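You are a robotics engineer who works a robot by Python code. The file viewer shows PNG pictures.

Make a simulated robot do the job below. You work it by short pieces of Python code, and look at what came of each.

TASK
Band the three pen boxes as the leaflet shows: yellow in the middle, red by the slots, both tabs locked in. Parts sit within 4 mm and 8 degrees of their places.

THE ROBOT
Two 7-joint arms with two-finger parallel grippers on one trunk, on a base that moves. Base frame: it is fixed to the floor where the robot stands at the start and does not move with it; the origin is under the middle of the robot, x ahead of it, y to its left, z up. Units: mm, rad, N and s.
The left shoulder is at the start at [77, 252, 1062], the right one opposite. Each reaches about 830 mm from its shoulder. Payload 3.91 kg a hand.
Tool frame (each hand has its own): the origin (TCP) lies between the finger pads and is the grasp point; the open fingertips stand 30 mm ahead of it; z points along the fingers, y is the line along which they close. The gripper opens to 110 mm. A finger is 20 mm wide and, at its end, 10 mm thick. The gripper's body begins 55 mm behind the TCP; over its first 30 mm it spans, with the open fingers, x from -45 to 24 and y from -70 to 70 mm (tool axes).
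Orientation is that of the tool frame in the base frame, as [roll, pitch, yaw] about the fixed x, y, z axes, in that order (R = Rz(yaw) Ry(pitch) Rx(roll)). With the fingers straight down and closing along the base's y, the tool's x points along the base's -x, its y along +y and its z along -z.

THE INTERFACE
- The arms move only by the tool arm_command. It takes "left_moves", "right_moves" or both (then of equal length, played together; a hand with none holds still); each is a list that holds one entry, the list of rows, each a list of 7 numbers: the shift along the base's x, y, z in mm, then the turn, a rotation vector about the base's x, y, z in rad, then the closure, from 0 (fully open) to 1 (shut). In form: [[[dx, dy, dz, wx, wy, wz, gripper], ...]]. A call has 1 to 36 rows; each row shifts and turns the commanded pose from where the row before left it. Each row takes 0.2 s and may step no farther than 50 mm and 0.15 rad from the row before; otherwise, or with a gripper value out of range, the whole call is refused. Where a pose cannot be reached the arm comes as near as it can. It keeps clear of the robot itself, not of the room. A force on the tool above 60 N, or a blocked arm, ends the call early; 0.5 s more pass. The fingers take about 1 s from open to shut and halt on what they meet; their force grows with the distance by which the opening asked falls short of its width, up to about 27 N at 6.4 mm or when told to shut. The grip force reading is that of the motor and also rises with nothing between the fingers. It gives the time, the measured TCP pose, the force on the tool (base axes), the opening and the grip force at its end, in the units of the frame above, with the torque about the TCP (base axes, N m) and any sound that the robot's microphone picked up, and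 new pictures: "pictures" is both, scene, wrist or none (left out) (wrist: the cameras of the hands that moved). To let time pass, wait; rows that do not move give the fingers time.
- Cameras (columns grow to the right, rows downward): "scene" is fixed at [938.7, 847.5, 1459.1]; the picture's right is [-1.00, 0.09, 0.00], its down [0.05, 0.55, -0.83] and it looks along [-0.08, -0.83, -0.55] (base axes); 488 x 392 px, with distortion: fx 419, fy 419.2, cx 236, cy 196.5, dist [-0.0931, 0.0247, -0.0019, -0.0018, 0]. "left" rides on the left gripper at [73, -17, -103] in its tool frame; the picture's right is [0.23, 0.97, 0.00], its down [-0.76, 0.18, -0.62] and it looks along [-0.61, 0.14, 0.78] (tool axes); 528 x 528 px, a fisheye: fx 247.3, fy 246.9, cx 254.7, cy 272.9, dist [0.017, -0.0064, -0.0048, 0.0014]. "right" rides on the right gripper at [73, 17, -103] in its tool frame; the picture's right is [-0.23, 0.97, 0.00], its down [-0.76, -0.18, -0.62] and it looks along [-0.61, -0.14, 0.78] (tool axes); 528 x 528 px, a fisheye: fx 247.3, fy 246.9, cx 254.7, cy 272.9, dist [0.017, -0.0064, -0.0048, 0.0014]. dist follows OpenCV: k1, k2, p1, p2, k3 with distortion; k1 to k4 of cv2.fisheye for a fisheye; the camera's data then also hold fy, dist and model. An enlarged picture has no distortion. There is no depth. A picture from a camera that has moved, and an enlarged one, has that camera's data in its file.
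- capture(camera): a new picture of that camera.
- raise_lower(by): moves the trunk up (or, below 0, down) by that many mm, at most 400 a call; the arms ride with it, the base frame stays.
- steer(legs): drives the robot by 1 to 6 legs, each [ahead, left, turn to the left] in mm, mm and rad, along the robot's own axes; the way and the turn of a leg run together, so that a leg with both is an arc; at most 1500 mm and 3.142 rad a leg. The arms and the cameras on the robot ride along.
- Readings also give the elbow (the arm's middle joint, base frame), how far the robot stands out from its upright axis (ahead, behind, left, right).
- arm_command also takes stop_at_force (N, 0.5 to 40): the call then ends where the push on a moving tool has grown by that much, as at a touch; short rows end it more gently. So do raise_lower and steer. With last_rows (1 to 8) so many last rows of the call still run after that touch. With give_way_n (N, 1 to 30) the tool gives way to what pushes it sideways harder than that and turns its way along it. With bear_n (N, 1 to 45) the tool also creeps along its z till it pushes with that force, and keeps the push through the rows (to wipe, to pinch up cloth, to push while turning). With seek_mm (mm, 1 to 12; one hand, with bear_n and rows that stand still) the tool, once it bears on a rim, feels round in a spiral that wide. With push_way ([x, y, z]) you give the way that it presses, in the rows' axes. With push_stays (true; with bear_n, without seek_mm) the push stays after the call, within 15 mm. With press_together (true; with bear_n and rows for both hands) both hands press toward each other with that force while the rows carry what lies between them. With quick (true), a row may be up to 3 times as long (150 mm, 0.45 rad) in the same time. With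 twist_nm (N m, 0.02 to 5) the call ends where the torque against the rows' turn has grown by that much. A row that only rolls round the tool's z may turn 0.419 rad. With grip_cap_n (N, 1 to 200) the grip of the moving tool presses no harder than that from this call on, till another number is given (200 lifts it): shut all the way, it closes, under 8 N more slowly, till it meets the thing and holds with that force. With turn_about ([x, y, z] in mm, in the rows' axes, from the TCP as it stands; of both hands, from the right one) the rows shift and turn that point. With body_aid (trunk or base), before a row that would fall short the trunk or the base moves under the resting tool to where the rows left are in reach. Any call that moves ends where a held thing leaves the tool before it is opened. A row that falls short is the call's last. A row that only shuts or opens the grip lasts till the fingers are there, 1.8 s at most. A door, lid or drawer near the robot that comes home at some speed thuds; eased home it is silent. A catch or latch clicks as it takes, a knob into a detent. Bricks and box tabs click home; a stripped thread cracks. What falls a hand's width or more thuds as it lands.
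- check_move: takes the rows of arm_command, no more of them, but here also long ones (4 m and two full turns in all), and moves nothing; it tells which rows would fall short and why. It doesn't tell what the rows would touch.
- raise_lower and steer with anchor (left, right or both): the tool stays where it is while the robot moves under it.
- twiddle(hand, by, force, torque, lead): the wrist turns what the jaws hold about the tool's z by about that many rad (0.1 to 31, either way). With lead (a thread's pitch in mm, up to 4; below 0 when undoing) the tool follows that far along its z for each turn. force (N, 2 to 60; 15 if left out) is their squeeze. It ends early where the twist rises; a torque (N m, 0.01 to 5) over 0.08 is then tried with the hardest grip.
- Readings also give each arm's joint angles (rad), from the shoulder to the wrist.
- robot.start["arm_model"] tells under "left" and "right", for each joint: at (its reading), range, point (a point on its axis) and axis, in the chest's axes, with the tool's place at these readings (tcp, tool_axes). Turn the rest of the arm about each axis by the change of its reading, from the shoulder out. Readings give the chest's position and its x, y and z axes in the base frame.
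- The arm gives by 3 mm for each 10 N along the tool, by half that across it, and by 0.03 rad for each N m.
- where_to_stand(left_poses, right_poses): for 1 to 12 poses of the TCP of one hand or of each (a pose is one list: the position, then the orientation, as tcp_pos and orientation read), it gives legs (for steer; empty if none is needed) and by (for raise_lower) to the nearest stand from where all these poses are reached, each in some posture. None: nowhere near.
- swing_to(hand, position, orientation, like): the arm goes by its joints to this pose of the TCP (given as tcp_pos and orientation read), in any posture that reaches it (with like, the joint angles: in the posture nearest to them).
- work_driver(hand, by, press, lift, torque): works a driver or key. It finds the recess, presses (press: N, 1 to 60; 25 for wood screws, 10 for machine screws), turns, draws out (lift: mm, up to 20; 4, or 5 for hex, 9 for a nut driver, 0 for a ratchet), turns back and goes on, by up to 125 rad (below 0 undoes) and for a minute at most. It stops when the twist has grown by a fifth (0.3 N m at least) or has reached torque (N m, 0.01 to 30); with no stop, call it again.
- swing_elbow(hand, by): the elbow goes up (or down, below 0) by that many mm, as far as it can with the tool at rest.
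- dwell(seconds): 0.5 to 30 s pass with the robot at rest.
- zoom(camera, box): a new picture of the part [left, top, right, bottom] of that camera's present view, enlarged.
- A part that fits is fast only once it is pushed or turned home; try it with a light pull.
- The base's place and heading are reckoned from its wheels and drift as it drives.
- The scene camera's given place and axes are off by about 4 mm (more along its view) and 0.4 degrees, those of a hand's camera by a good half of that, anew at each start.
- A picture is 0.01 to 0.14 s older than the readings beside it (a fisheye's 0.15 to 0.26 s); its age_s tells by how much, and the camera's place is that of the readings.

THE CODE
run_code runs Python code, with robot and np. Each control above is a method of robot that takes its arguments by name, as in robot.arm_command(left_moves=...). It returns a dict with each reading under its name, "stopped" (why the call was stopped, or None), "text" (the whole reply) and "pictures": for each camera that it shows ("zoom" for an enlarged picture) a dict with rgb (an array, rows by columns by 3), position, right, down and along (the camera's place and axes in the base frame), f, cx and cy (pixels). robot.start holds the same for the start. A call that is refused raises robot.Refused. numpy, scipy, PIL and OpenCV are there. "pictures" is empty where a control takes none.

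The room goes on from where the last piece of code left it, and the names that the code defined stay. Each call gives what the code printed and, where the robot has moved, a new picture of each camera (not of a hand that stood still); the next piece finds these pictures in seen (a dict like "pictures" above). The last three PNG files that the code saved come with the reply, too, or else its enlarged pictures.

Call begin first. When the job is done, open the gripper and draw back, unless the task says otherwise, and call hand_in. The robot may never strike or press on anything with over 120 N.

Request:
begin()

```text
The code runs in /workdir/runs/start0.
time: 0.0
left_tcp_pos: [518.4, 238.6, 1073.9]
left_orientation: [3.14, -0.001, -3.141]
left_force: [-0.3, -0.3, -0.1]
left_wrist_torque: [-0.01, -0.02, 0.0]
left_finger_gap: 110.0
left_grasp_force: 0.1
left_joint angles: [2.351, 0.717, -1.26, 1.616, -1.368, 2.011, -2.171]
left_elbow: [337.0, 449.8, 1130.0]
right_tcp_pos: [447.5, -151.2, 1020.9]
right_orientation: [-3.141, 0.001, -3.141]
right_force: [-0.1, 0.0, -0.5]
right_wrist_torque: [0.02, -0.05, -0.02]
right_finger_gap: 109.8
right_grasp_force: 0.0
right_joint angles: [2.133, 0.595, -1.098, 1.941, -1.389, 2.011, -1.754]
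right_elbow: [365.7, -416.8, 1076.5]
trunk travel left (down, up): [-325.0, 189.0]
robot x, y, heading: [0.4, -0.6, -0.0]
stands out: [570.0, 311.0, 525.0, 490.0]
chest position: [58.4, -0.0, 1072.7]
chest axes: [[0.8457, 0.0, -0.5337], [0.0, 1.0, 0.0], [0.5337, 0.0, 0.8457]]
at 0 s; pictures: scene, right, left
```

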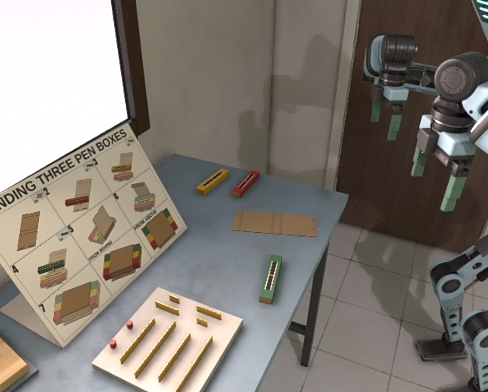

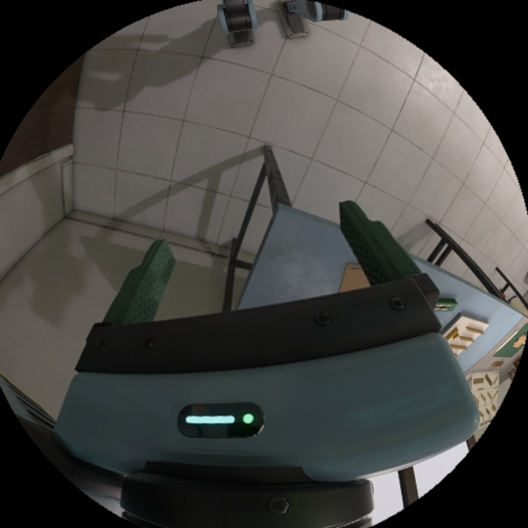

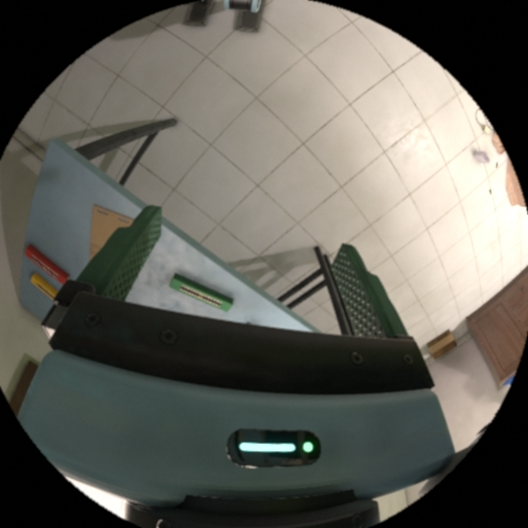

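```python
from PIL import Image
import cv2
def save(p,name,scale=1):
    im=Image.fromarray(np.asarray(p['rgb']).astype(np.uint8))
    if scale!=1: im=im.resize((int(im.width*scale),int(im.height*scale)),Image.LANCZOS)
    im.save(name)
r=robot.zoom(camera='scene',box=[0,120,200,350]); z1=r['pictures']['zoom']; print(r['text']); print(z1['rgb'].shape, {k:v for k,v in z1.items() if k!='rgb'})
save(z1,'a.png')
r=robot.zoom(camera='scene',box=[80,270,260,392]); save(r['pictures']['zoom'],'b.png')
r=robot.zoom(camera='scene',box=[180,150,340,310]); save(r['pictures']['zoom'],'c.png')
print(robot.start.keys())
print(robot.start['arm_model'])
```

```text
1.64 times; it has an f, cx and cy of its own
(392, 488, 3) {'position': array([ 938.7,  847.5, 1459.1]), 'right': array([-0.9955,  0.0949,  0.    ]), 'down': array([ 0.0526,  0.5517, -0.8324]), 'along': array([-0.079 , -0.8287, -0.5542]), 'f': 688.5, 'cx': 443.4, 'cy': 128.7, 'age_s': 0.037}
dict_keys(['stopped', 'text', 'time', 'left_tcp_pos', 'left_orientation', 'left_force', 'left_wrist_torque', 'left_finger_gap', 'left_grasp_force', 'left_joint angles', 'left_elbow', 'right_tcp_pos', 'right_orientation', 'right_force', 'right_wrist_torque', 'right_finger_gap', 'right_grasp_force', 'right_joint angles', 'right_elbow', 'trunk travel left (down, up)', 'robot x, y, heading', 'stands out', 'chest position', 'chest axes', 'pictures', 'arm_model'])
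{'left': {'at': [2.35043, 0.71733, -1.25995, 1.616, -1.36869, 2.00992, -2.17102], 'range': [[-1.15192, 2.96706], [-0.40143, 2.56563], [-2.56563, 2.56563], [0.03491, 2.51327], [-2.86234, 2.86234], [-2.00713, 2.00713], [-3.00197, 3.00197]], 'point': [[20.0, 182.0, 0.0], [20.0, 252.0, 0.0], [73.5, 317.6, 52.9], [205.3, 449.3, 196.0], [241.8, 394.6, 275.0], [284.8, 238.7, 407.2], [314.2, 238.7, 360.7]], 'axis': [[0.0, -1.0, 0.0], [-0.703, 0.0, 0.7112], [-0.5359, -0.6574, -0.5297], [0.8123, -0.2305, -0.5358], [-0.2057, 0.7464, -0.6329], [0.6977, 0.5653, 0.4401], [-0.5337, 0.0004, 0.8457]], 'slides': [False, False, False, False, False, False, False], 'tcp': [386.2, 238.6, 246.5], 'tool_axes': [[-0.8457, -0.0006, -0.5337], [-0.0003, 1.0, -0.0006], [0.5337, -0.0004, -0.8457]]}, 'right': {'at': [2.13262, 0.59446, -1.09729, 1.94133, -1.38928, 2.00992, -1.75458], 'range': [[-1.15192, 2.96706], [-0.40143, 2.56563], [-2.56563, 2.56563], [0.03491, 2.51327], [-2.86234, 2.86234], [-2.00713, 2.00713], [-3.00197, 3.00197]], 'point': [[20.0, -182.0, 0.0], [20.0, -252.0, 0.0], [90.0, -307.9, 44.1], [258.7, -416.3, 166.4], [271.7, -336.4, 229.8], [253.5, -150.5, 323.3], [282.9, -150.5, 276.8]], 'axis': [[0.0, -1.0, 0.0], [0.5327, 0.0, -0.8463], [0.7011, -0.56, 0.4413], [-0.6902, -0.3777, 0.6172], [-0.0871, 0.8901, 0.4474], [-0.8311, 0.1826, -0.5252], [0.5341, -0.0005, -0.8454]], 'slides': [False, False, False, False, False, False, False], 'tcp': [355.0, -150.6, 162.6], 'tool_axes': [[-0.8454, -0.0001, -0.5341], [0.0002, 1.0, -0.0005], [0.5341, -0.0005, -0.8454]]}}
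at 0 s; pictures: a.png, b.png, c.png
```

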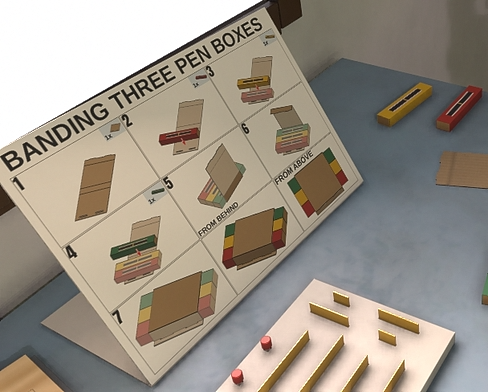

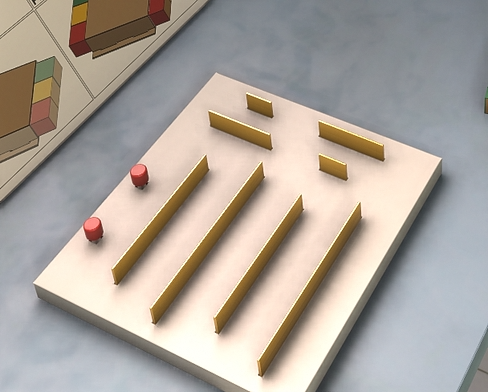

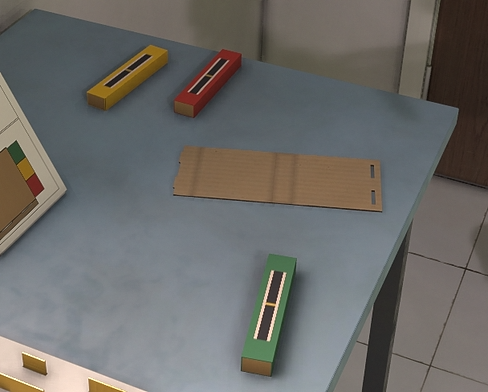

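```python
def Z(cam,box,name=None):
    r=robot.zoom(camera=cam,box=box); p=r['pictures']['zoom']
    if name: save(p,name)
    return p
ps=[Z('scene',b) for b in [[0,195,70,260],[45,170,115,230],[90,140,160,200],[20,235,90,300]]]
def grid(ps,n,name):
    a=[np.asarray(p['rgb']) for p in ps]
    while len(a)%n: a.append(np.zeros_like(a[0]))
    Image.fromarray(np.vstack([np.hstack(a[i:i+n]) for i in range(0,len(a),n)]).astype(np.uint8)).save(name)
grid(ps,2,'a.png')
ps=[Z('scene',b) for b in [[70,195,140,255],[110,170,180,225],[40,270,120,335],[85,232,155,288]]]
grid(ps,2,'b.png')
ps=[Z('scene',b) for b in [[125,200,195,256],[225,195,275,240],[280,200,330,245],[190,155,270,210]]]
grid(ps,2,'c.png')
```

```text
at 0 s; pictures: a.png, b.png, c.png
```

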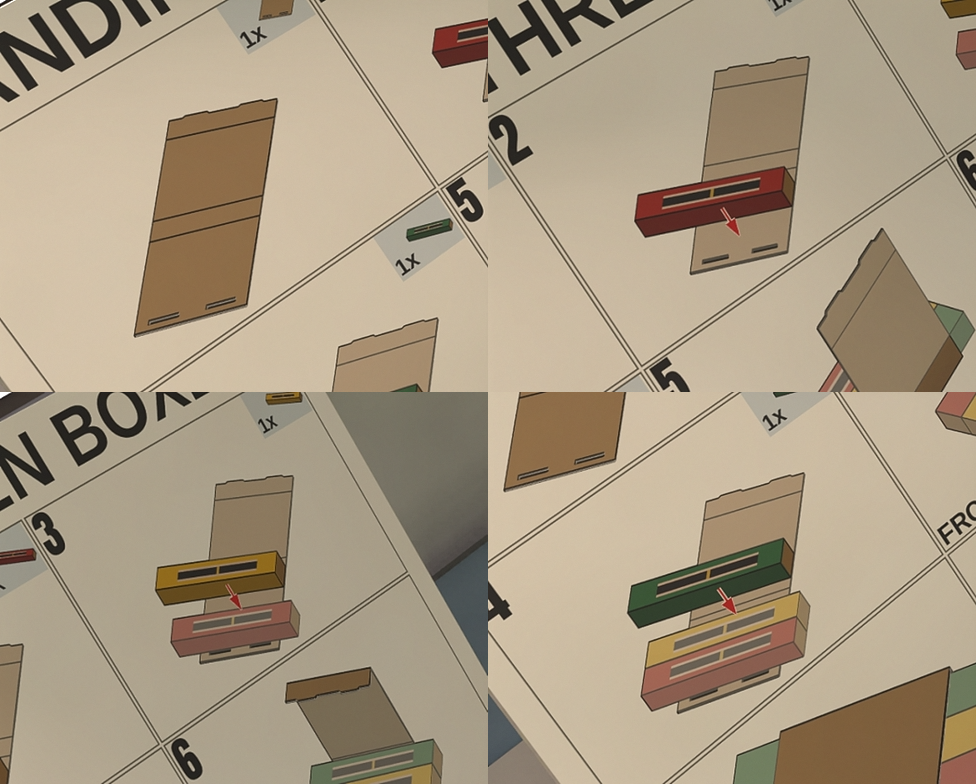

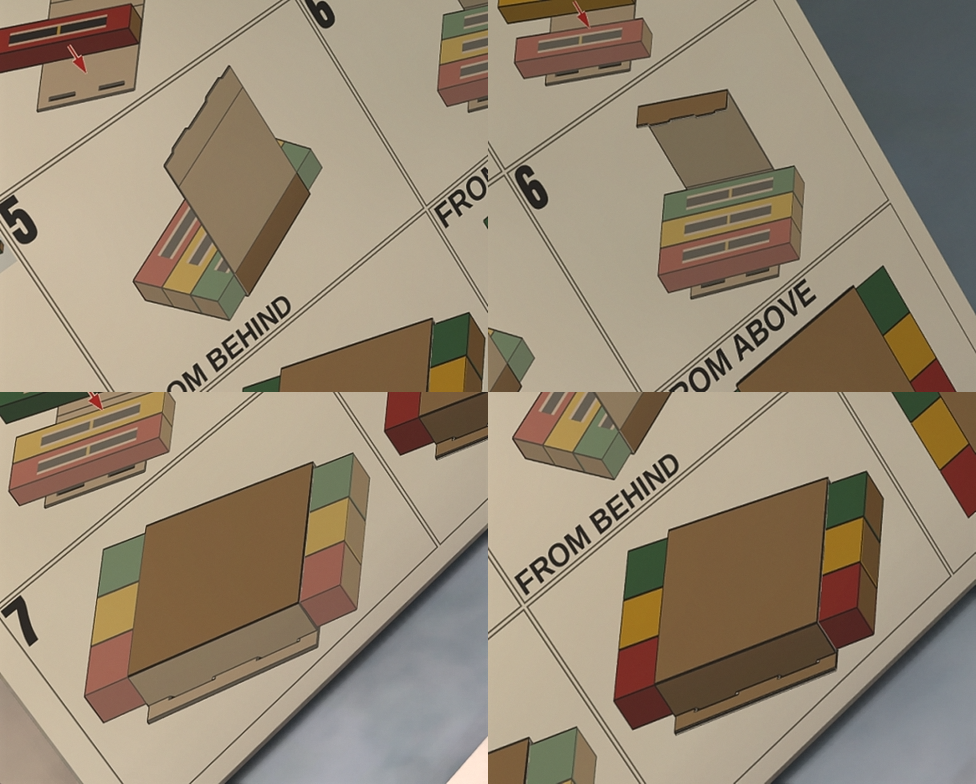

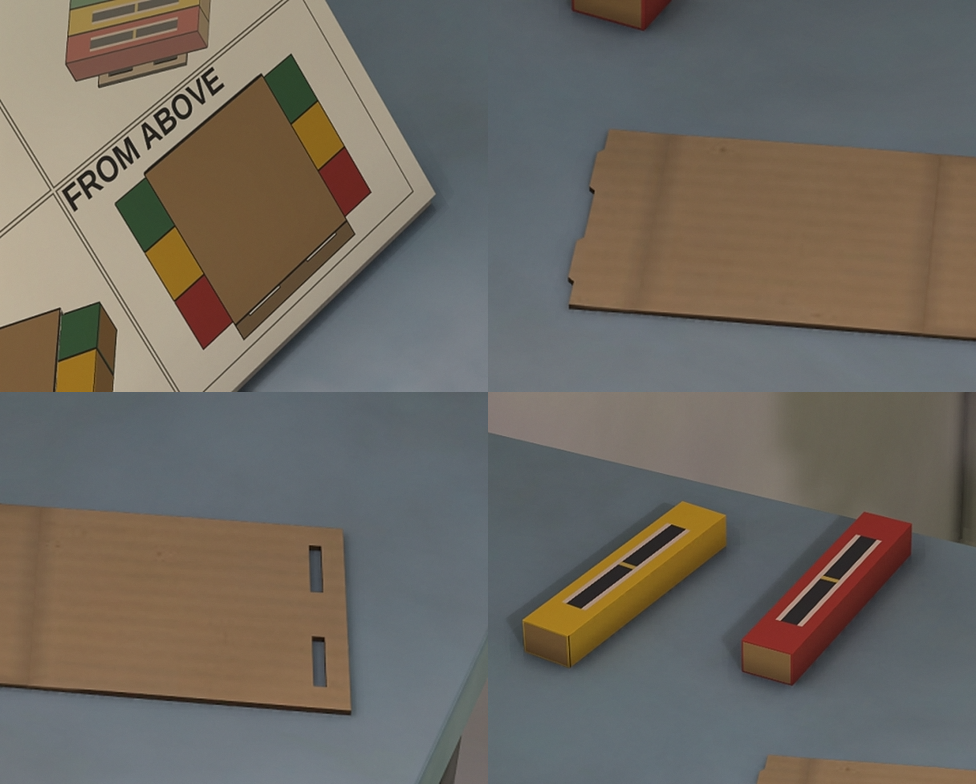

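```python
from scipy.spatial.transform import Rotation as Rot
from scipy.optimize import least_squares
np.set_printoptions(precision=2,suppress=True,linewidth=160)
P0=robot.start['pictures']
for k,p in P0.items(): print(k,{a:b for a,b in p.items() if a!='rgb'})
def axes(p): return np.array([p['right'],p['down'],p['along']],float)
def ray(p,uv):
    u,v=uv; fx=p['f']; fy=p.get('fy',fx); d=p.get('dist',None)
    K=np.array([[fx,0,p['cx']],[0,fy,p['cy']],[0,0,1.]])
    if d is None: c=np.array([(u-p['cx'])/fx,(v-p['cy'])/fy,1.])
    elif len(d)==4:
        x=(u-p['cx'])/fx;y=(v-p['cy'])/fy; rd=np.hypot(x,y); th=rd
        for i in range(20):
            th=rd/(1+d[0]*th**2+d[1]*th**4+d[2]*th**6+d[3]*th**8)
        c=np.array([np.sin(th)*x/max(rd,1e-9),np.sin(th)*y/max(rd,1e-9),np.cos(th)])
    else:
        q=cv2.undistortPoints(np.array([[[u,v]]],float),K,np.array(d,float))[0,0]; c=np.array([q[0],q[1],1.])
    w=axes(p).T@c
    return np.array(p['position'],float),w/np.linalg.norm(w)
def proj(p,X):
    X=np.atleast_2d(np.array(X,float)); c=(X-np.array(p['position']))@axes(p).T
    fx=p['f']; fy=p.get('fy',fx); d=p.get('dist',None)
    if d is None: x=c[:,0]/c[:,2]; y=c[:,1]/c[:,2]
    elif len(d)==4:
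        r=np.hypot(c[:,0],c[:,1]); th=np.arctan2(r,c[:,2]); rd=th*(1+d[0]*th**2+d[1]*th**4+d[2]*th**6+d[3]*th**8)
        x=rd*c[:,0]/r; y=rd*c[:,1]/r
    else:
        a=c[:,0]/c[:,2]; b=c[:,1]/c[:,2]; r2=a*a+b*b; k=1+d[0]*r2+d[1]*r2**2+d[4]*r2**3
        x=a*k+2*d[2]*a*b+d[3]*(r2+2*a*a); y=b*k+d[2]*(r2+2*b*b)+2*d[3]*a*b
    return np.c_[fx*x+p['cx'],fy*y+p['cy']].squeeze()
def onz(p,uv,z):
    o,d=ray(p,uv); return o+d*(z-o[2])/d[2]
def tri(obs):
    A=np.zeros((3,3));b=np.zeros(3);R=[]
    for p,uv in obs:
        o,d=ray(p,uv); M=np.eye(3)-np.outer(d,d); A+=M;b+=M@o;R.append((o,M))
    X=np.linalg.solve(A,b); return X,np.array([np.linalg.norm(M@(X-o)) for o,M in R])
print(tri([(P0['scene'],(348.5,195)),(P0['right'],(279,205)),(P0['left'],(50,141))]))
print(tri([(P0['scene'],(316,216)),(P0['right'],(347,264)),(P0['left'],(94,205))]))
print(tri([(P0['scene'],(271,277)),(P0['left'],(202,294))]))
```

```text
scene {'position': array([ 938.7,  847.5, 1459.1]), 'right': array([-1.  ,  0.09,  0.  ]), 'down': array([ 0.05,  0.55, -0.83]), 'along': array([-0.08, -0.83, -0.55]), 'f': 419.0, 'cx': 236.0, 'cy': 196.5, 'fy': 419.2, 'dist': array([-0.09,  0.02, -0.  , -0.  ,  0.  ]), 'model': 'radial', 'age_s': 0.037}
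right {'position': array([ 375.3, -132.3, 1126. ]), 'right': array([ 0.23,  0.97, -0.  ]), 'down': array([ 0.76, -0.18,  0.62]), 'along': array([ 0.61, -0.14, -0.78]), 'f': 247.3, 'cx': 254.7, 'cy': 272.9, 'fy': 246.9, 'dist': array([ 0.02, -0.01, -0.  ,  0.  ]), 'model': 'fisheye', 'age_s': 0.223}
left {'position': array([ 446.8,  222.1, 1178.3]), 'right': array([-0.23,  0.97, -0.  ]), 'down': array([0.76, 0.18, 0.62]), 'along': array([ 0.61,  0.14, -0.78]), 'f': 247.3, 'cx': 254.7, 'cy': 272.9, 'fy': 246.9, 'dist': array([ 0.02, -0.01, -0.  ,  0.  ]), 'model': 'fisheye', 'age_s': 0.206}
(array([ 521.48, -129.89,  797.03]), array([7.51, 2.93, 9.54]))
(array([644.97, -31.43, 800.93]), array([6.88, 2.26, 5.57]))
(array([803.04, 198.42, 814.85]), array([4.54, 4.54]))
at 0 s; pictures: none, as the robot has not moved
```

```python
S=P0['scene']
for n,uv,z in [('corner FR',(348.5,195),797),('front edge',(256,392),797),('corner BR',(175,153),797),('card1',(234.5,211),800),('card2',(316,216),800),('card3',(317,236.5),800),('card4',(231,230),800),
 ('green a',(276,256),820),('green b',(266,297),820),('red a',(254,171),820),('red b',(236,192),820),('yel a',(225,169),820),('yel b',(200,188),820),
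 ('jig1',(158,288),815),('jig2',(243,320),815),('jig3',(92,363),815),('leaf1',(187,228),797),('leaf2',(63,348),797)]:
    print(n,onz(S,uv,z))
r=robot.zoom(camera='left',box=[0,120,264,384]); save(r['pictures']['zoom'],'a.png')
r=robot.zoom(camera='scene',box=[0,100,488,392]); save(r['pictures']['zoom'],'b.png',2)
```

```text
corner FR [ 519.97 -119.17  797.  ]
front edge [867.1  457.38 797.  ]
corner BR [1024.63 -426.41  797.  ]
card1 [855.47 -68.17 800.  ]
card2 [641.43 -24.41 800.  ]
card3 [660.64  60.42 800.  ]
card4 [871.9   13.31 800.  ]
green a [780.13 143.66 820.  ]
green b [821.77 264.83 820.  ]
red a [ 780.06 -241.7   820.  ]
red b [ 845.44 -130.75  820.  ]
yel a [ 866.65 -262.09  820.  ]
yel b [ 945.22 -161.16  820.  ]
jig1 [1042.81  214.24  815.  ]
jig2 [874.2 315.  815. ]
jig3 [1149.77  388.49  815.  ]
leaf1 [983.28  -9.28 797.  ]
leaf2 [1216.46  338.87  797.  ]
at 0 s; pictures: a.png, b.png
```

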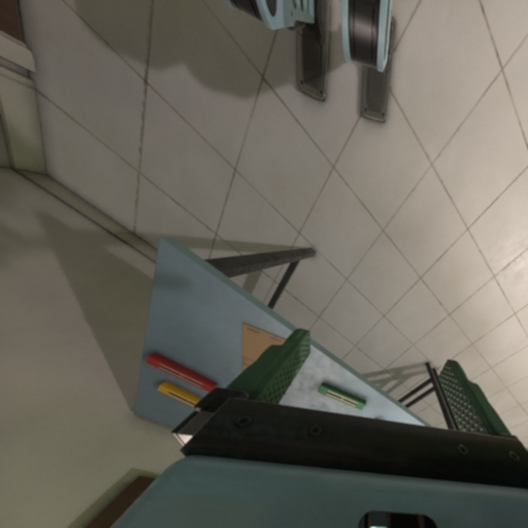

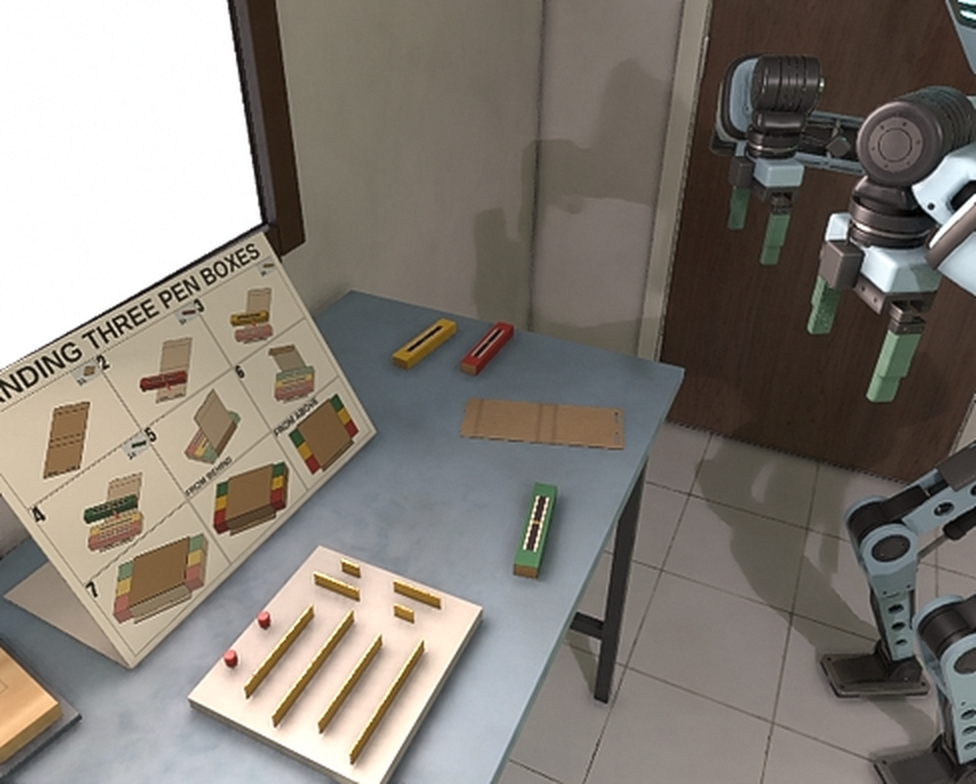

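```python
def brief(r,hands=('left','right')):
    print('t',r['time'],'stopped:',r['stopped'])
    for h in hands:
        print(' ',h,np.array(r[h+'_tcp_pos']),np.round(r[h+'_orientation'],3).tolist(),'F',np.array(r[h+'_force']),'T',np.array(r[h+'_wrist_torque']),'gap',r[h+'_finger_gap'],'gf',r[h+'_grasp_force'])
    for l in r['text'].split('\n'):
        if not any(l.startswith(s) for s in ('time','left_','right_','trunk travel','robot x','stands out','chest ')): print('  >',l)
r=robot.steer(legs=[[230,95,0],[0,0,-0.21]])
print(r['text']); last=r
```

```text
time: 3.0
left_tcp_pos: [783.3, 222.0, 1074.9]
left_orientation: [3.141, -0.001, 2.938]
left_force: [-1.0, 0.2, 0.3]
left_wrist_torque: [0.01, -0.01, 0.0]
left_finger_gap: 110.0
left_grasp_force: 0.0
left_joint angles: [2.351, 0.717, -1.26, 1.616, -1.368, 2.011, -2.171]
left_elbow: [649.8, 464.5, 1131.2]
right_tcp_pos: [635.3, -144.6, 1021.4]
right_orientation: [3.141, -0.002, 2.937]
right_force: [0.1, 0.1, 0.1]
right_wrist_torque: [0.01, -0.02, -0.01]
right_finger_gap: 109.8
right_grasp_force: 0.1
right_joint angles: [2.133, 0.595, -1.098, 1.941, -1.389, 2.011, -1.754]
right_elbow: [501.9, -385.1, 1075.6]
trunk travel left (down, up): [-325.0, 189.0]
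robot x, y, heading: [228.8, 92.8, -0.201]
stands out: [570.0, 311.0, 525.0, 490.0]
chest position: [286.2, 82.2, 1072.8]
chest axes: [[0.828, -0.1715, -0.5338], [0.2029, 0.9792, 0.0001], [0.5227, -0.1084, 0.8456]]
at 3 s; pictures: scene, right, left
```

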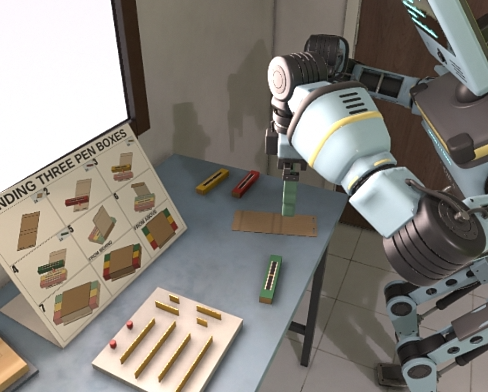

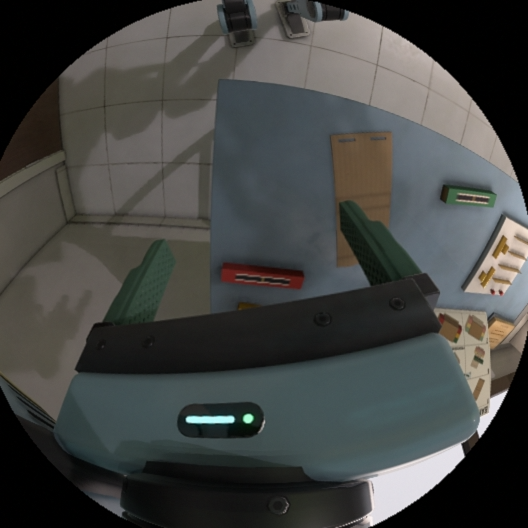

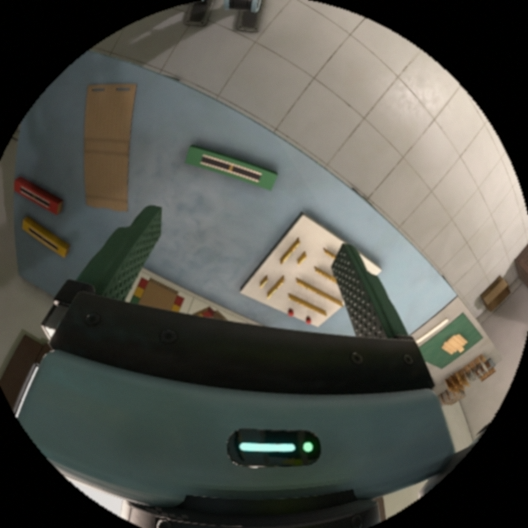

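```python
D0=np.diag([-1.,1,-1])
def Rz(a): return Rot.from_euler('z',a).as_matrix()
def Ry(a): return Rot.from_euler('y',a).as_matrix()
def Rx(a): return Rot.from_euler('x',a).as_matrix()
rad=np.radians; deg=np.degrees
G={'left':0.0,'right':0.0}
def pose(h,r=None):
    r=r or last
    return np.array(r[h+'_tcp_pos'],float),Rot.from_euler('xyz',r[h+'_orientation']).as_matrix()
def rows_to(p0,R0,p1,R1,g0,g1,step=35,astep=0.12,n=None):
    dp=np.array(p1,float)-p0; w=Rot.from_matrix(R1@R0.T).as_rotvec()
    if n is None: n=int(max(1,np.ceil(np.linalg.norm(dp)/step),np.ceil(np.linalg.norm(w)/astep)))
    return [[*(dp/n).tolist(),*(w/n).tolist(),float(g1)] for i in range(n)]
def cmd(left=None,right=None,show=True,**kw):
    global last
    a={}
    if left is not None: a['left_moves']=[left]; G['left']=left[-1][6]
    if right is not None: a['right_moves']=[right]; G['right']=right[-1][6]
    last=robot.arm_command(**a,**kw)
    if show: brief(last,[h for h,x in (('left',left),('right',right)) if x is not None])
    return last
def goto(h,p=None,R=None,g=None,step=35,astep=0.12,n=None,show=True,check=True,**kw):
    p0,R0=pose(h)
    p=p0 if p is None else p; R=R0 if R is None else R; g=G[h] if g is None else g
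    rows=rows_to(p0,R0,p,R,G[h],g,step,astep,n)
    for i in range(0,len(rows),36):
        r=cmd(**{h:rows[i:i+36]},show=show,**kw)
        if r['stopped']: break
    return r
def chk(h,wps):
    p0,R0=pose(h); rows=[]
    for p,R in wps:
        rows+=rows_to(p0,R0,p,R,0,G[h],n=1); p0,R0=np.array(p,float),R
    r=robot.check_move(**{h+'_moves':[rows]}); print(r['text']); return r
def gapc(w): return float(np.clip(1-w/110,0,1))
def cap(c):
    return robot.capture(camera=c)['pictures'][c]
psi=rad(-12)
chk('right',[([770,-30,930],Rz(psi)@D0)])
r=goto('right',[770,-30,930],Rz(psi)@D0)
```

```text
every row is in reach
t 4.6 stopped: None
  right [767.2 -29.8 929. ] [-3.137, 0.001, 2.93] F [0.1 0.5 0.5] T [-0.03 -0.02  0.01] gap 109.8 gf 0.0
  > right joints allow a turn about the tool's z of: [4.887, -1.047]
at 5 s; pictures: scene, right
```

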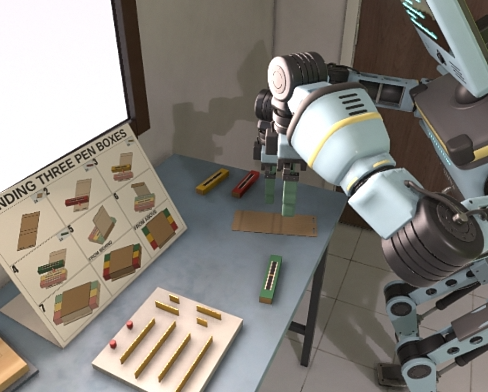

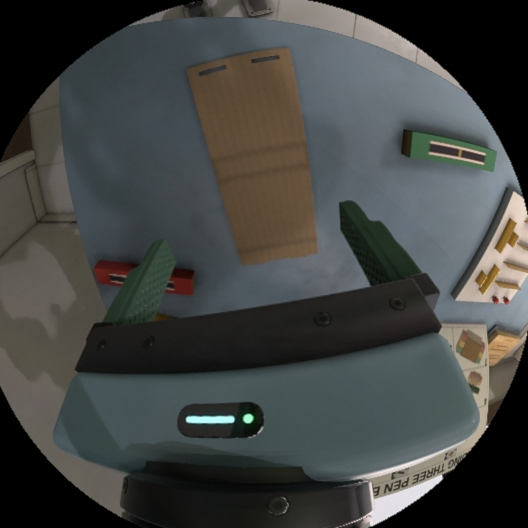

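```python
def hold(h,n=2,g=None,**kw):
    g=G[h] if g is None else g
    return cmd(**{h:[[0,0,0,0,0,0,g]]*n},**kw)
r=hold('right',3)
A1=Z('right',[175,20,305,150],'a.png'); A2=Z('right',[220,180,330,290],'b.png'); A3=Z('right',[200,110,320,230],'c.png')
print({a:b for a,b in A1.items() if a!='rgb'})
```

```text
t 5.3 stopped: None
  right [768.  -30.  929.5] [-3.137, 0.003, 2.928] F [-0.7 -0.8 -0.1] T [-0.03 -0.03  0.02] gap 109.8 gf 0.1
  > right joints allow a turn about the tool's z of: [4.887, -1.047]
{'position': array([ 700.2,    3.2, 1033.3]), 'right': array([ 0.43,  0.9 , -0.  ]), 'down': array([ 0.7 , -0.33,  0.63]), 'along': array([ 0.57, -0.27, -0.78]), 'f': 444.1, 'cx': 311.6, 'cy': 768.5, 'age_s': 0.245}
at 5 s; pictures: scene, a.png, b.png, c.png
```

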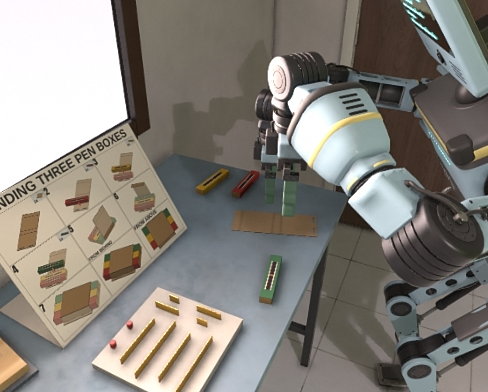

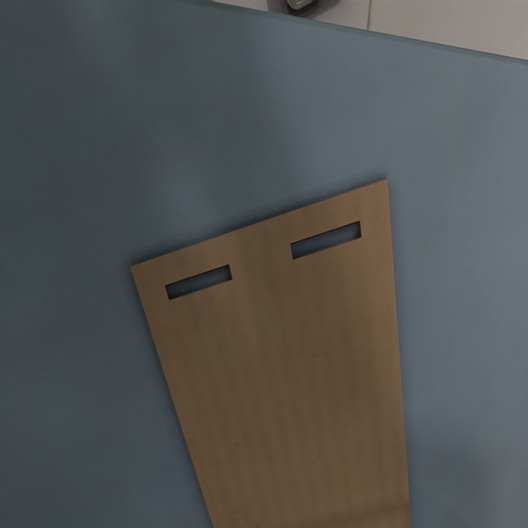

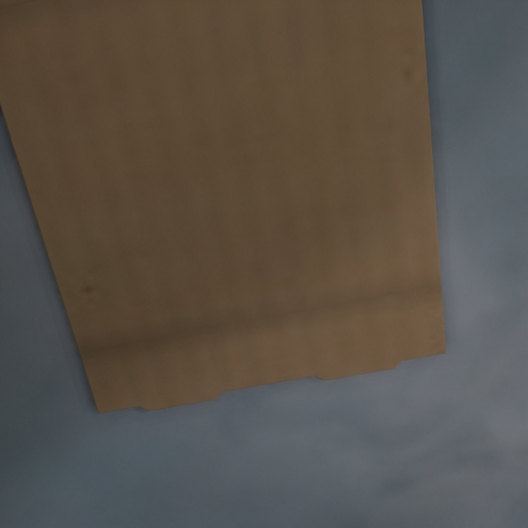

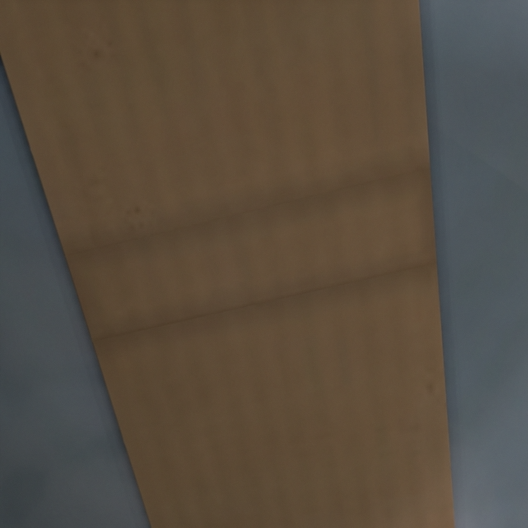

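```python
RD=Rz(psi)@D0
r=goto('right',[720,-105,850],RD,g=1.0)
r=hold('right',3)
r=cmd(right=[[0,0,-2,0,0,0,1.0]]*18,stop_at_force=3)
r=robot.dwell(seconds=0.6); brief(r,['right']); last=r
```

```text
t 6.6 stopped: None
  right [ 720.8 -104.8  852.1] [3.138, 0.0, 2.937] F [-0.4  0.4 -0.7] T [0.02 0.01 0.  ] gap 0.0 gf 18.3
  > right joints allow a turn about the tool's z of: [4.887, -1.047]
t 7.3 stopped: None
  right [ 721.  -105.   851.9] [3.136, 0.0, 2.936] F [-0.2  0.   1.2] T [ 0.    0.   -0.01] gap 0.0 gf 18.4
  > right joints allow a turn about the tool's z of: [4.887, -1.047]
t 10.3 stopped: stopped in row 12 (right hand): the force on the tool changed by as much as was asked; the commanded pose now lies on the row's line, as far along as the tool got
  right [ 722.2 -104.7  831.1] [3.139, 0.001, 2.937] F [ 0.5 -1.9  0.6] T [-0.01  0.02  0.  ] gap 0.0 gf 18.2
  > right joints allow a turn about the tool's z of: [4.887, -1.047]
  > stopped in row 12 (right hand): the force on the tool changed by as much as was asked; the commanded pose now lies on the row's line, as far along as the tool got
t 10.9 stopped: None
  right [ 722.2 -104.7  831.1] [3.138, 0.0, 2.935] F [ 1.1  0.4 -0.1] T [ 0.01 -0.01 -0.04] gap 0.0 gf 18.7
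at 11 s; pictures: scene, right
```

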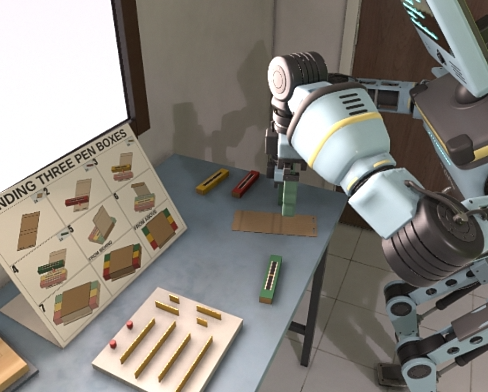

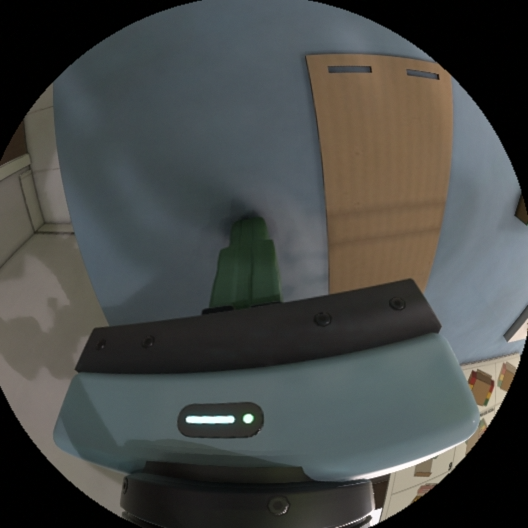

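```python
for i in range(6):
    r=cmd(right=[[0,0,-0.5,0,0,0,1.0]]+[[0,0,0,0,0,0,1.0]]*5,show=False)
    print(r['right_tcp_pos'],r['right_force'],[l for l in r['text'].split('\n') if 'mean' in l])
    if r['right_force'][2]>5: break
print(r.keys())
B1=Z('right',[200,170,300,270],'a.png')
```

```text
[722.3, -104.7, 831.1] [-0.4, -0.5, -0.8] ['left_mean force: [-0.14, -0.14, 0.26]', 'right_mean force: [-0.12, 0.28, 0.28]']
[722.3, -104.7, 831.1] [0.4, -0.4, 0.0] ['left_mean force: [0.2, 0.01, 0.01]', 'right_mean force: [0.02, -0.29, 0.39]']
[722.2, -104.7, 831.1] [-0.2, 0.0, 2.1] ['left_mean force: [-0.05, 0.27, -0.01]', 'right_mean force: [0.08, 0.19, 2.3]']
[722.2, -104.8, 831.1] [0.3, 1.8, 2.3] ['left_mean force: [0.05, -0.16, -0.35]', 'right_mean force: [0.62, 2.17, 2.58]']
[722.2, -104.8, 831.1] [0.9, 2.5, 4.5] ['left_mean force: [0.12, -0.01, 0.22]', 'right_mean force: [0.46, 2.53, 4.59]']
[722.2, -104.7, 831.1] [-0.2, -0.2, 5.6] ['left_mean force: [0.0, -0.07, 0.07]', 'right_mean force: [0.32, 0.38, 5.11]']
dict_keys(['stopped', 'text', 'time', 'left_tcp_pos', 'left_orientation', 'left_force', 'left_mean force', 'left_wrist_torque', 'left_finger_gap', 'left_grasp_force', 'left_joint angles', 'left_elbow', 'right_tcp_pos', 'right_orientation', 'right_force', 'right_mean force', 'right_wrist_torque', 'right_finger_gap', 'right_grasp_force', 'right_joint angles', 'right_elbow', "right joints allow a turn about the tool's z of", 'trunk travel left (down, up)', 'robot x, y, heading', 'stands out', 'chest position', 'chest axes', 'pictures'])
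at 19 s; pictures: scene, a.png
```

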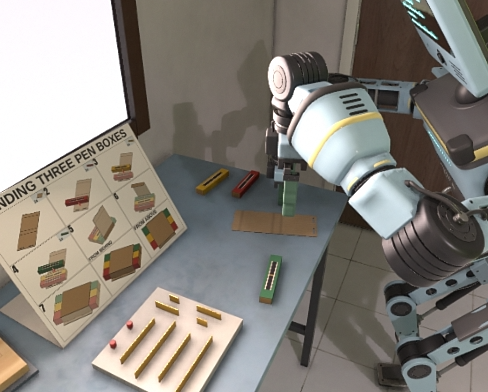

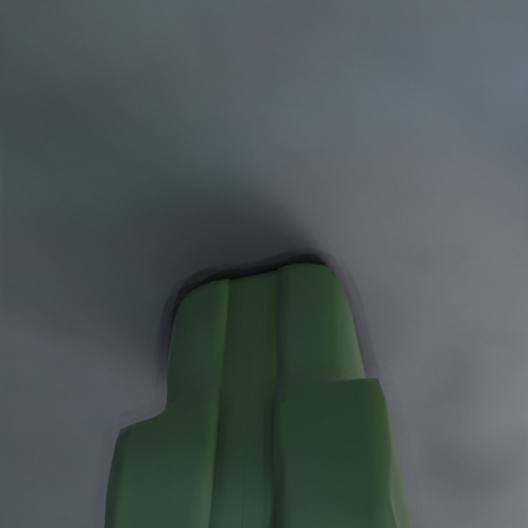

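```python
ZT=801.1
r=cmd(right=[[0,0,15,0,0,0,1.0]]*2,show=False)
r=goto('right',[760,-15,890],RD,g=0.0,show=False); r=hold('right',4)
def zoom_at(cam,X,half,name=None,base=None):
    base=base or cap(cam); uv=proj(base,X); W,H=base['rgb'].shape[1],base['rgb'].shape[0]
    b=[max(0,uv[0]-half),max(0,uv[1]-half),min(W,uv[0]+half),min(H,uv[1]+half)]
    return Z(cam,[int(round(x)) for x in b],name)
def ortho(ps,O,ang,ur,vr,z,res=4,name=None,gridmm=10,gain=1.0):
    # picture: u (along ang) goes up, v (left) goes left
    if isinstance(ps,dict): ps=[ps]
    us=np.arange(ur[1],ur[0],-1/res); vs=np.arange(vr[1],vr[0],-1/res)
    V,U=np.meshgrid(vs,us); c,s=np.cos(ang),np.sin(ang)
    X=np.c_[(O[0]+U*c-V*s).ravel(),(O[1]+U*s+V*c).ravel(),np.full(U.size,z)]
    out=np.zeros(U.shape+(3,),np.uint8)
    for p in ps:
        uv=proj(p,X).astype(np.float32).reshape(U.shape+(2,)); H,W=p['rgb'].shape[:2]
        im=cv2.remap(np.asarray(p['rgb']).astype(np.uint8),uv[...,0],uv[...,1],cv2.INTER_CUBIC)
        m=(uv[...,0]>=0)&(uv[...,0]<W-1)&(uv[...,1]>=0)&(uv[...,1]<H-1)&(((X-p['position'])@p['along']).reshape(U.shape)>0)
        out[m]=im[m]
    out=np.clip(out*gain,0,255).astype(np.uint8)
    raw=out.copy()
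    if gridmm:
        ov=out.copy()
        for u in np.arange(np.ceil(ur[0]/gridmm)*gridmm,ur[1],gridmm):
            y=int(round((ur[1]-u)*res)); cv2.line(ov,(0,y),(out.shape[1],y),(255,255,255),1)
        for v in np.arange(np.ceil(vr[0]/gridmm)*gridmm,vr[1],gridmm):
            x=int(round((vr[1]-v)*res)); cv2.line(ov,(x,0),(x,out.shape[0]),(255,255,255),1)
        out=cv2.addWeighted(out,0.82,ov,0.18,0)
        for u in np.arange(np.ceil(ur[0]/gridmm)*gridmm,ur[1],gridmm):
            cv2.putText(out,'%d'%u,(0,int(round((ur[1]-u)*res))+4),0,0.35,(255,255,0),1)
        for v in np.arange(np.ceil(vr[0]/gridmm)*gridmm,vr[1],gridmm):
            cv2.putText(out,'%d'%v,(int(round((vr[1]-v)*res))-8,10),0,0.35,(255,255,0),1)
    if name: Image.fromarray(out).save(name)
    return out if gridmm else raw
b=cap('right')
V1=[b]+[zoom_at('right',X,60,base=b) for X in ([850,-25,804],[790,-12,804],[730,0,804],[670,15,804])]
o=ortho(V1,[651,18],psi,(-20,240),(-70,70),804,4,'a.png',gain=1.5)
for p in V1[1:]: print(p['f'],p['cx'],p['cy'])
```

```text
t 21.4 stopped: None
  right [757.9 -16.8 888.1] [3.141, 0.003, 2.935] F [ 0.4  0.3 -0.5] T [-0.02 -0.02  0.01] gap 110.0 gf 0.1
  > right joints allow a turn about the tool's z of: [4.887, -1.047]
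1019.5 131.7 222.2
995.4 176.0 460.5
828.1 254.1 704.5
480.3 313.7 808.4
at 21 s; pictures: scene, right, a.png
```

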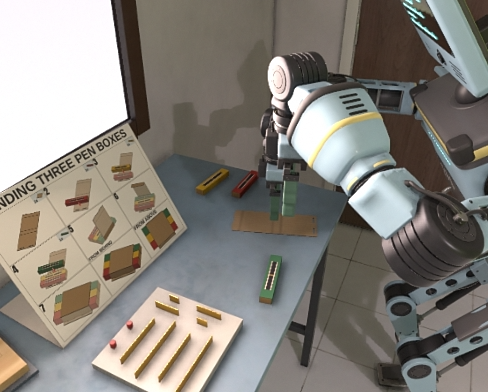

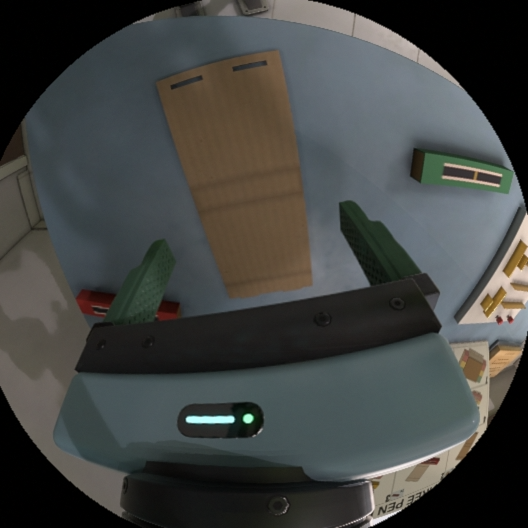

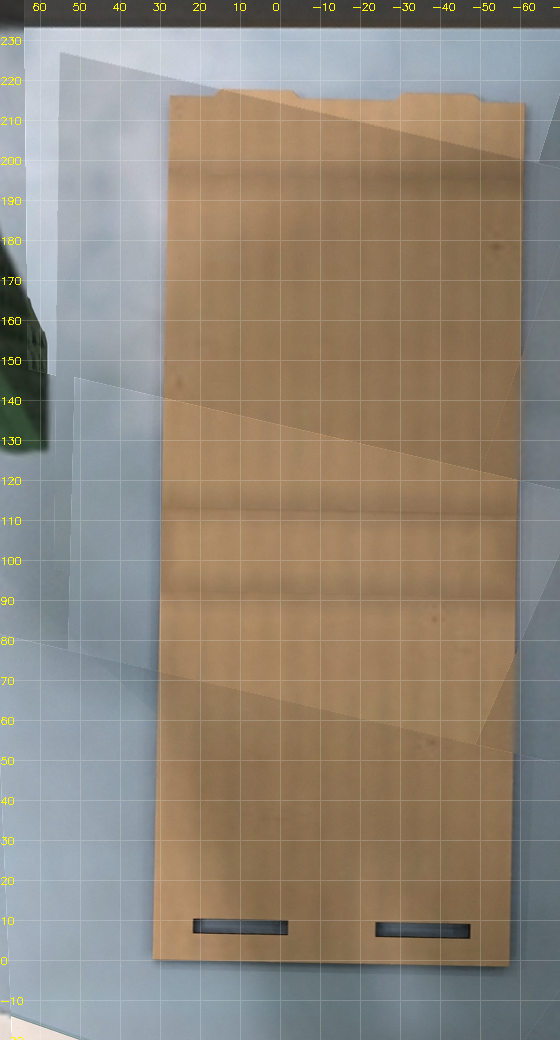

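```python
def move(h,p=None,R=None,g=None,tol=0.6,show=True,settle=2,**kw):
    p0,R0=pose(h); p=p0 if p is None else np.array(p,float); R=R0 if R is None else R
    r=goto(h,p,R,g,show=False,**kw)
    if r['stopped']: brief(r,[h]); return r
    r=hold(h,settle,show=False)
    for i in range(3):
        p1,R1=pose(h); e=np.linalg.norm(p-p1); ea=np.linalg.norm(Rot.from_matrix(R@R1.T).as_rotvec())
        if e<tol and ea<0.008: break
        if e>8 or ea>0.08: print('!! far off',e,ea); break
        r=cmd(**{h:rows_to(p1,R1,p,R,0,G[h],n=1)+[[0,0,0,0,0,0,G[h]]]*2},show=False)
    if show: brief(r,[h])
    return r
CO=np.array([651,18.])+Rz(psi)[:2,:2]@np.array([-0.5,-12.8]); CA=rad(-13.1)
def C(u,v,z=None,O=None,a=None):
    O=CO if O is None else O; a=CA if a is None else a
    q=O+Rz(a)[:2,:2]@np.array([u,v]); return np.array([q[0],q[1],ZT+2.5 if z is None else z])
def view(h,pts,half=70):
    b=cap(h); out=[b]+[zoom_at(h,X,half,base=b) for X in pts]
    p,R=pose(h)
    for o in out: o['tcp']=p; o['R']=R; o['hand']=h
    return out
cpts=[C(10,0),C(100,0),C(200,0)]
VR=[view('right',cpts)]
for (u,v,z,yaw) in [(130,-30,900,-55),(110,20,900,35),(190,0,920,-13),(60,0,870,-13)]:
    R=Rz(rad(yaw))@D0
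    r=move('right',C(u,v,z),R); VR.append(view('right',cpts))
grid([v[0] for v in VR[1:]],2,'a.png')
```

```text
t 26.0 stopped: None
  right [766.2 -56.5 901. ] [-3.139, -0.008, 2.182] F [-0.6  0.1 -0.6] T [ 0.   -0.01 -0.03] gap 110.0 gf 0.1
  > right joints allow a turn about the tool's z of: [4.189, -1.745]
t 31.9 stopped: None
  right [759.3  -0.9 900.2] [-3.138, 0.001, -2.531] F [ 0.6 -0.1 -0.7] T [0.01 0.02 0.01] gap 110.0 gf 0.2
  > right joints allow a turn about the tool's z of: [5.76, -0.175]
t 36.3 stopped: None
  right [833.7 -37.3 920.1] [3.136, 0.003, 2.919] F [ 0.5 -1.4  0.2] T [-0.02 -0.02  0.04] gap 110.0 gf 0.0
  > right joints allow a turn about the tool's z of: [5.236, -0.698]
t 40.3 stopped: None
  right [705.2  -8.  870.4] [-3.141, 0.007, 2.915] F [0.2 0.5 0.1] T [ 0.02 -0.02  0.01] gap 110.0 gf 0.0
  > right joints allow a turn about the tool's z of: [4.712, -1.222]
at 40 s; pictures: scene, right, a.png
```

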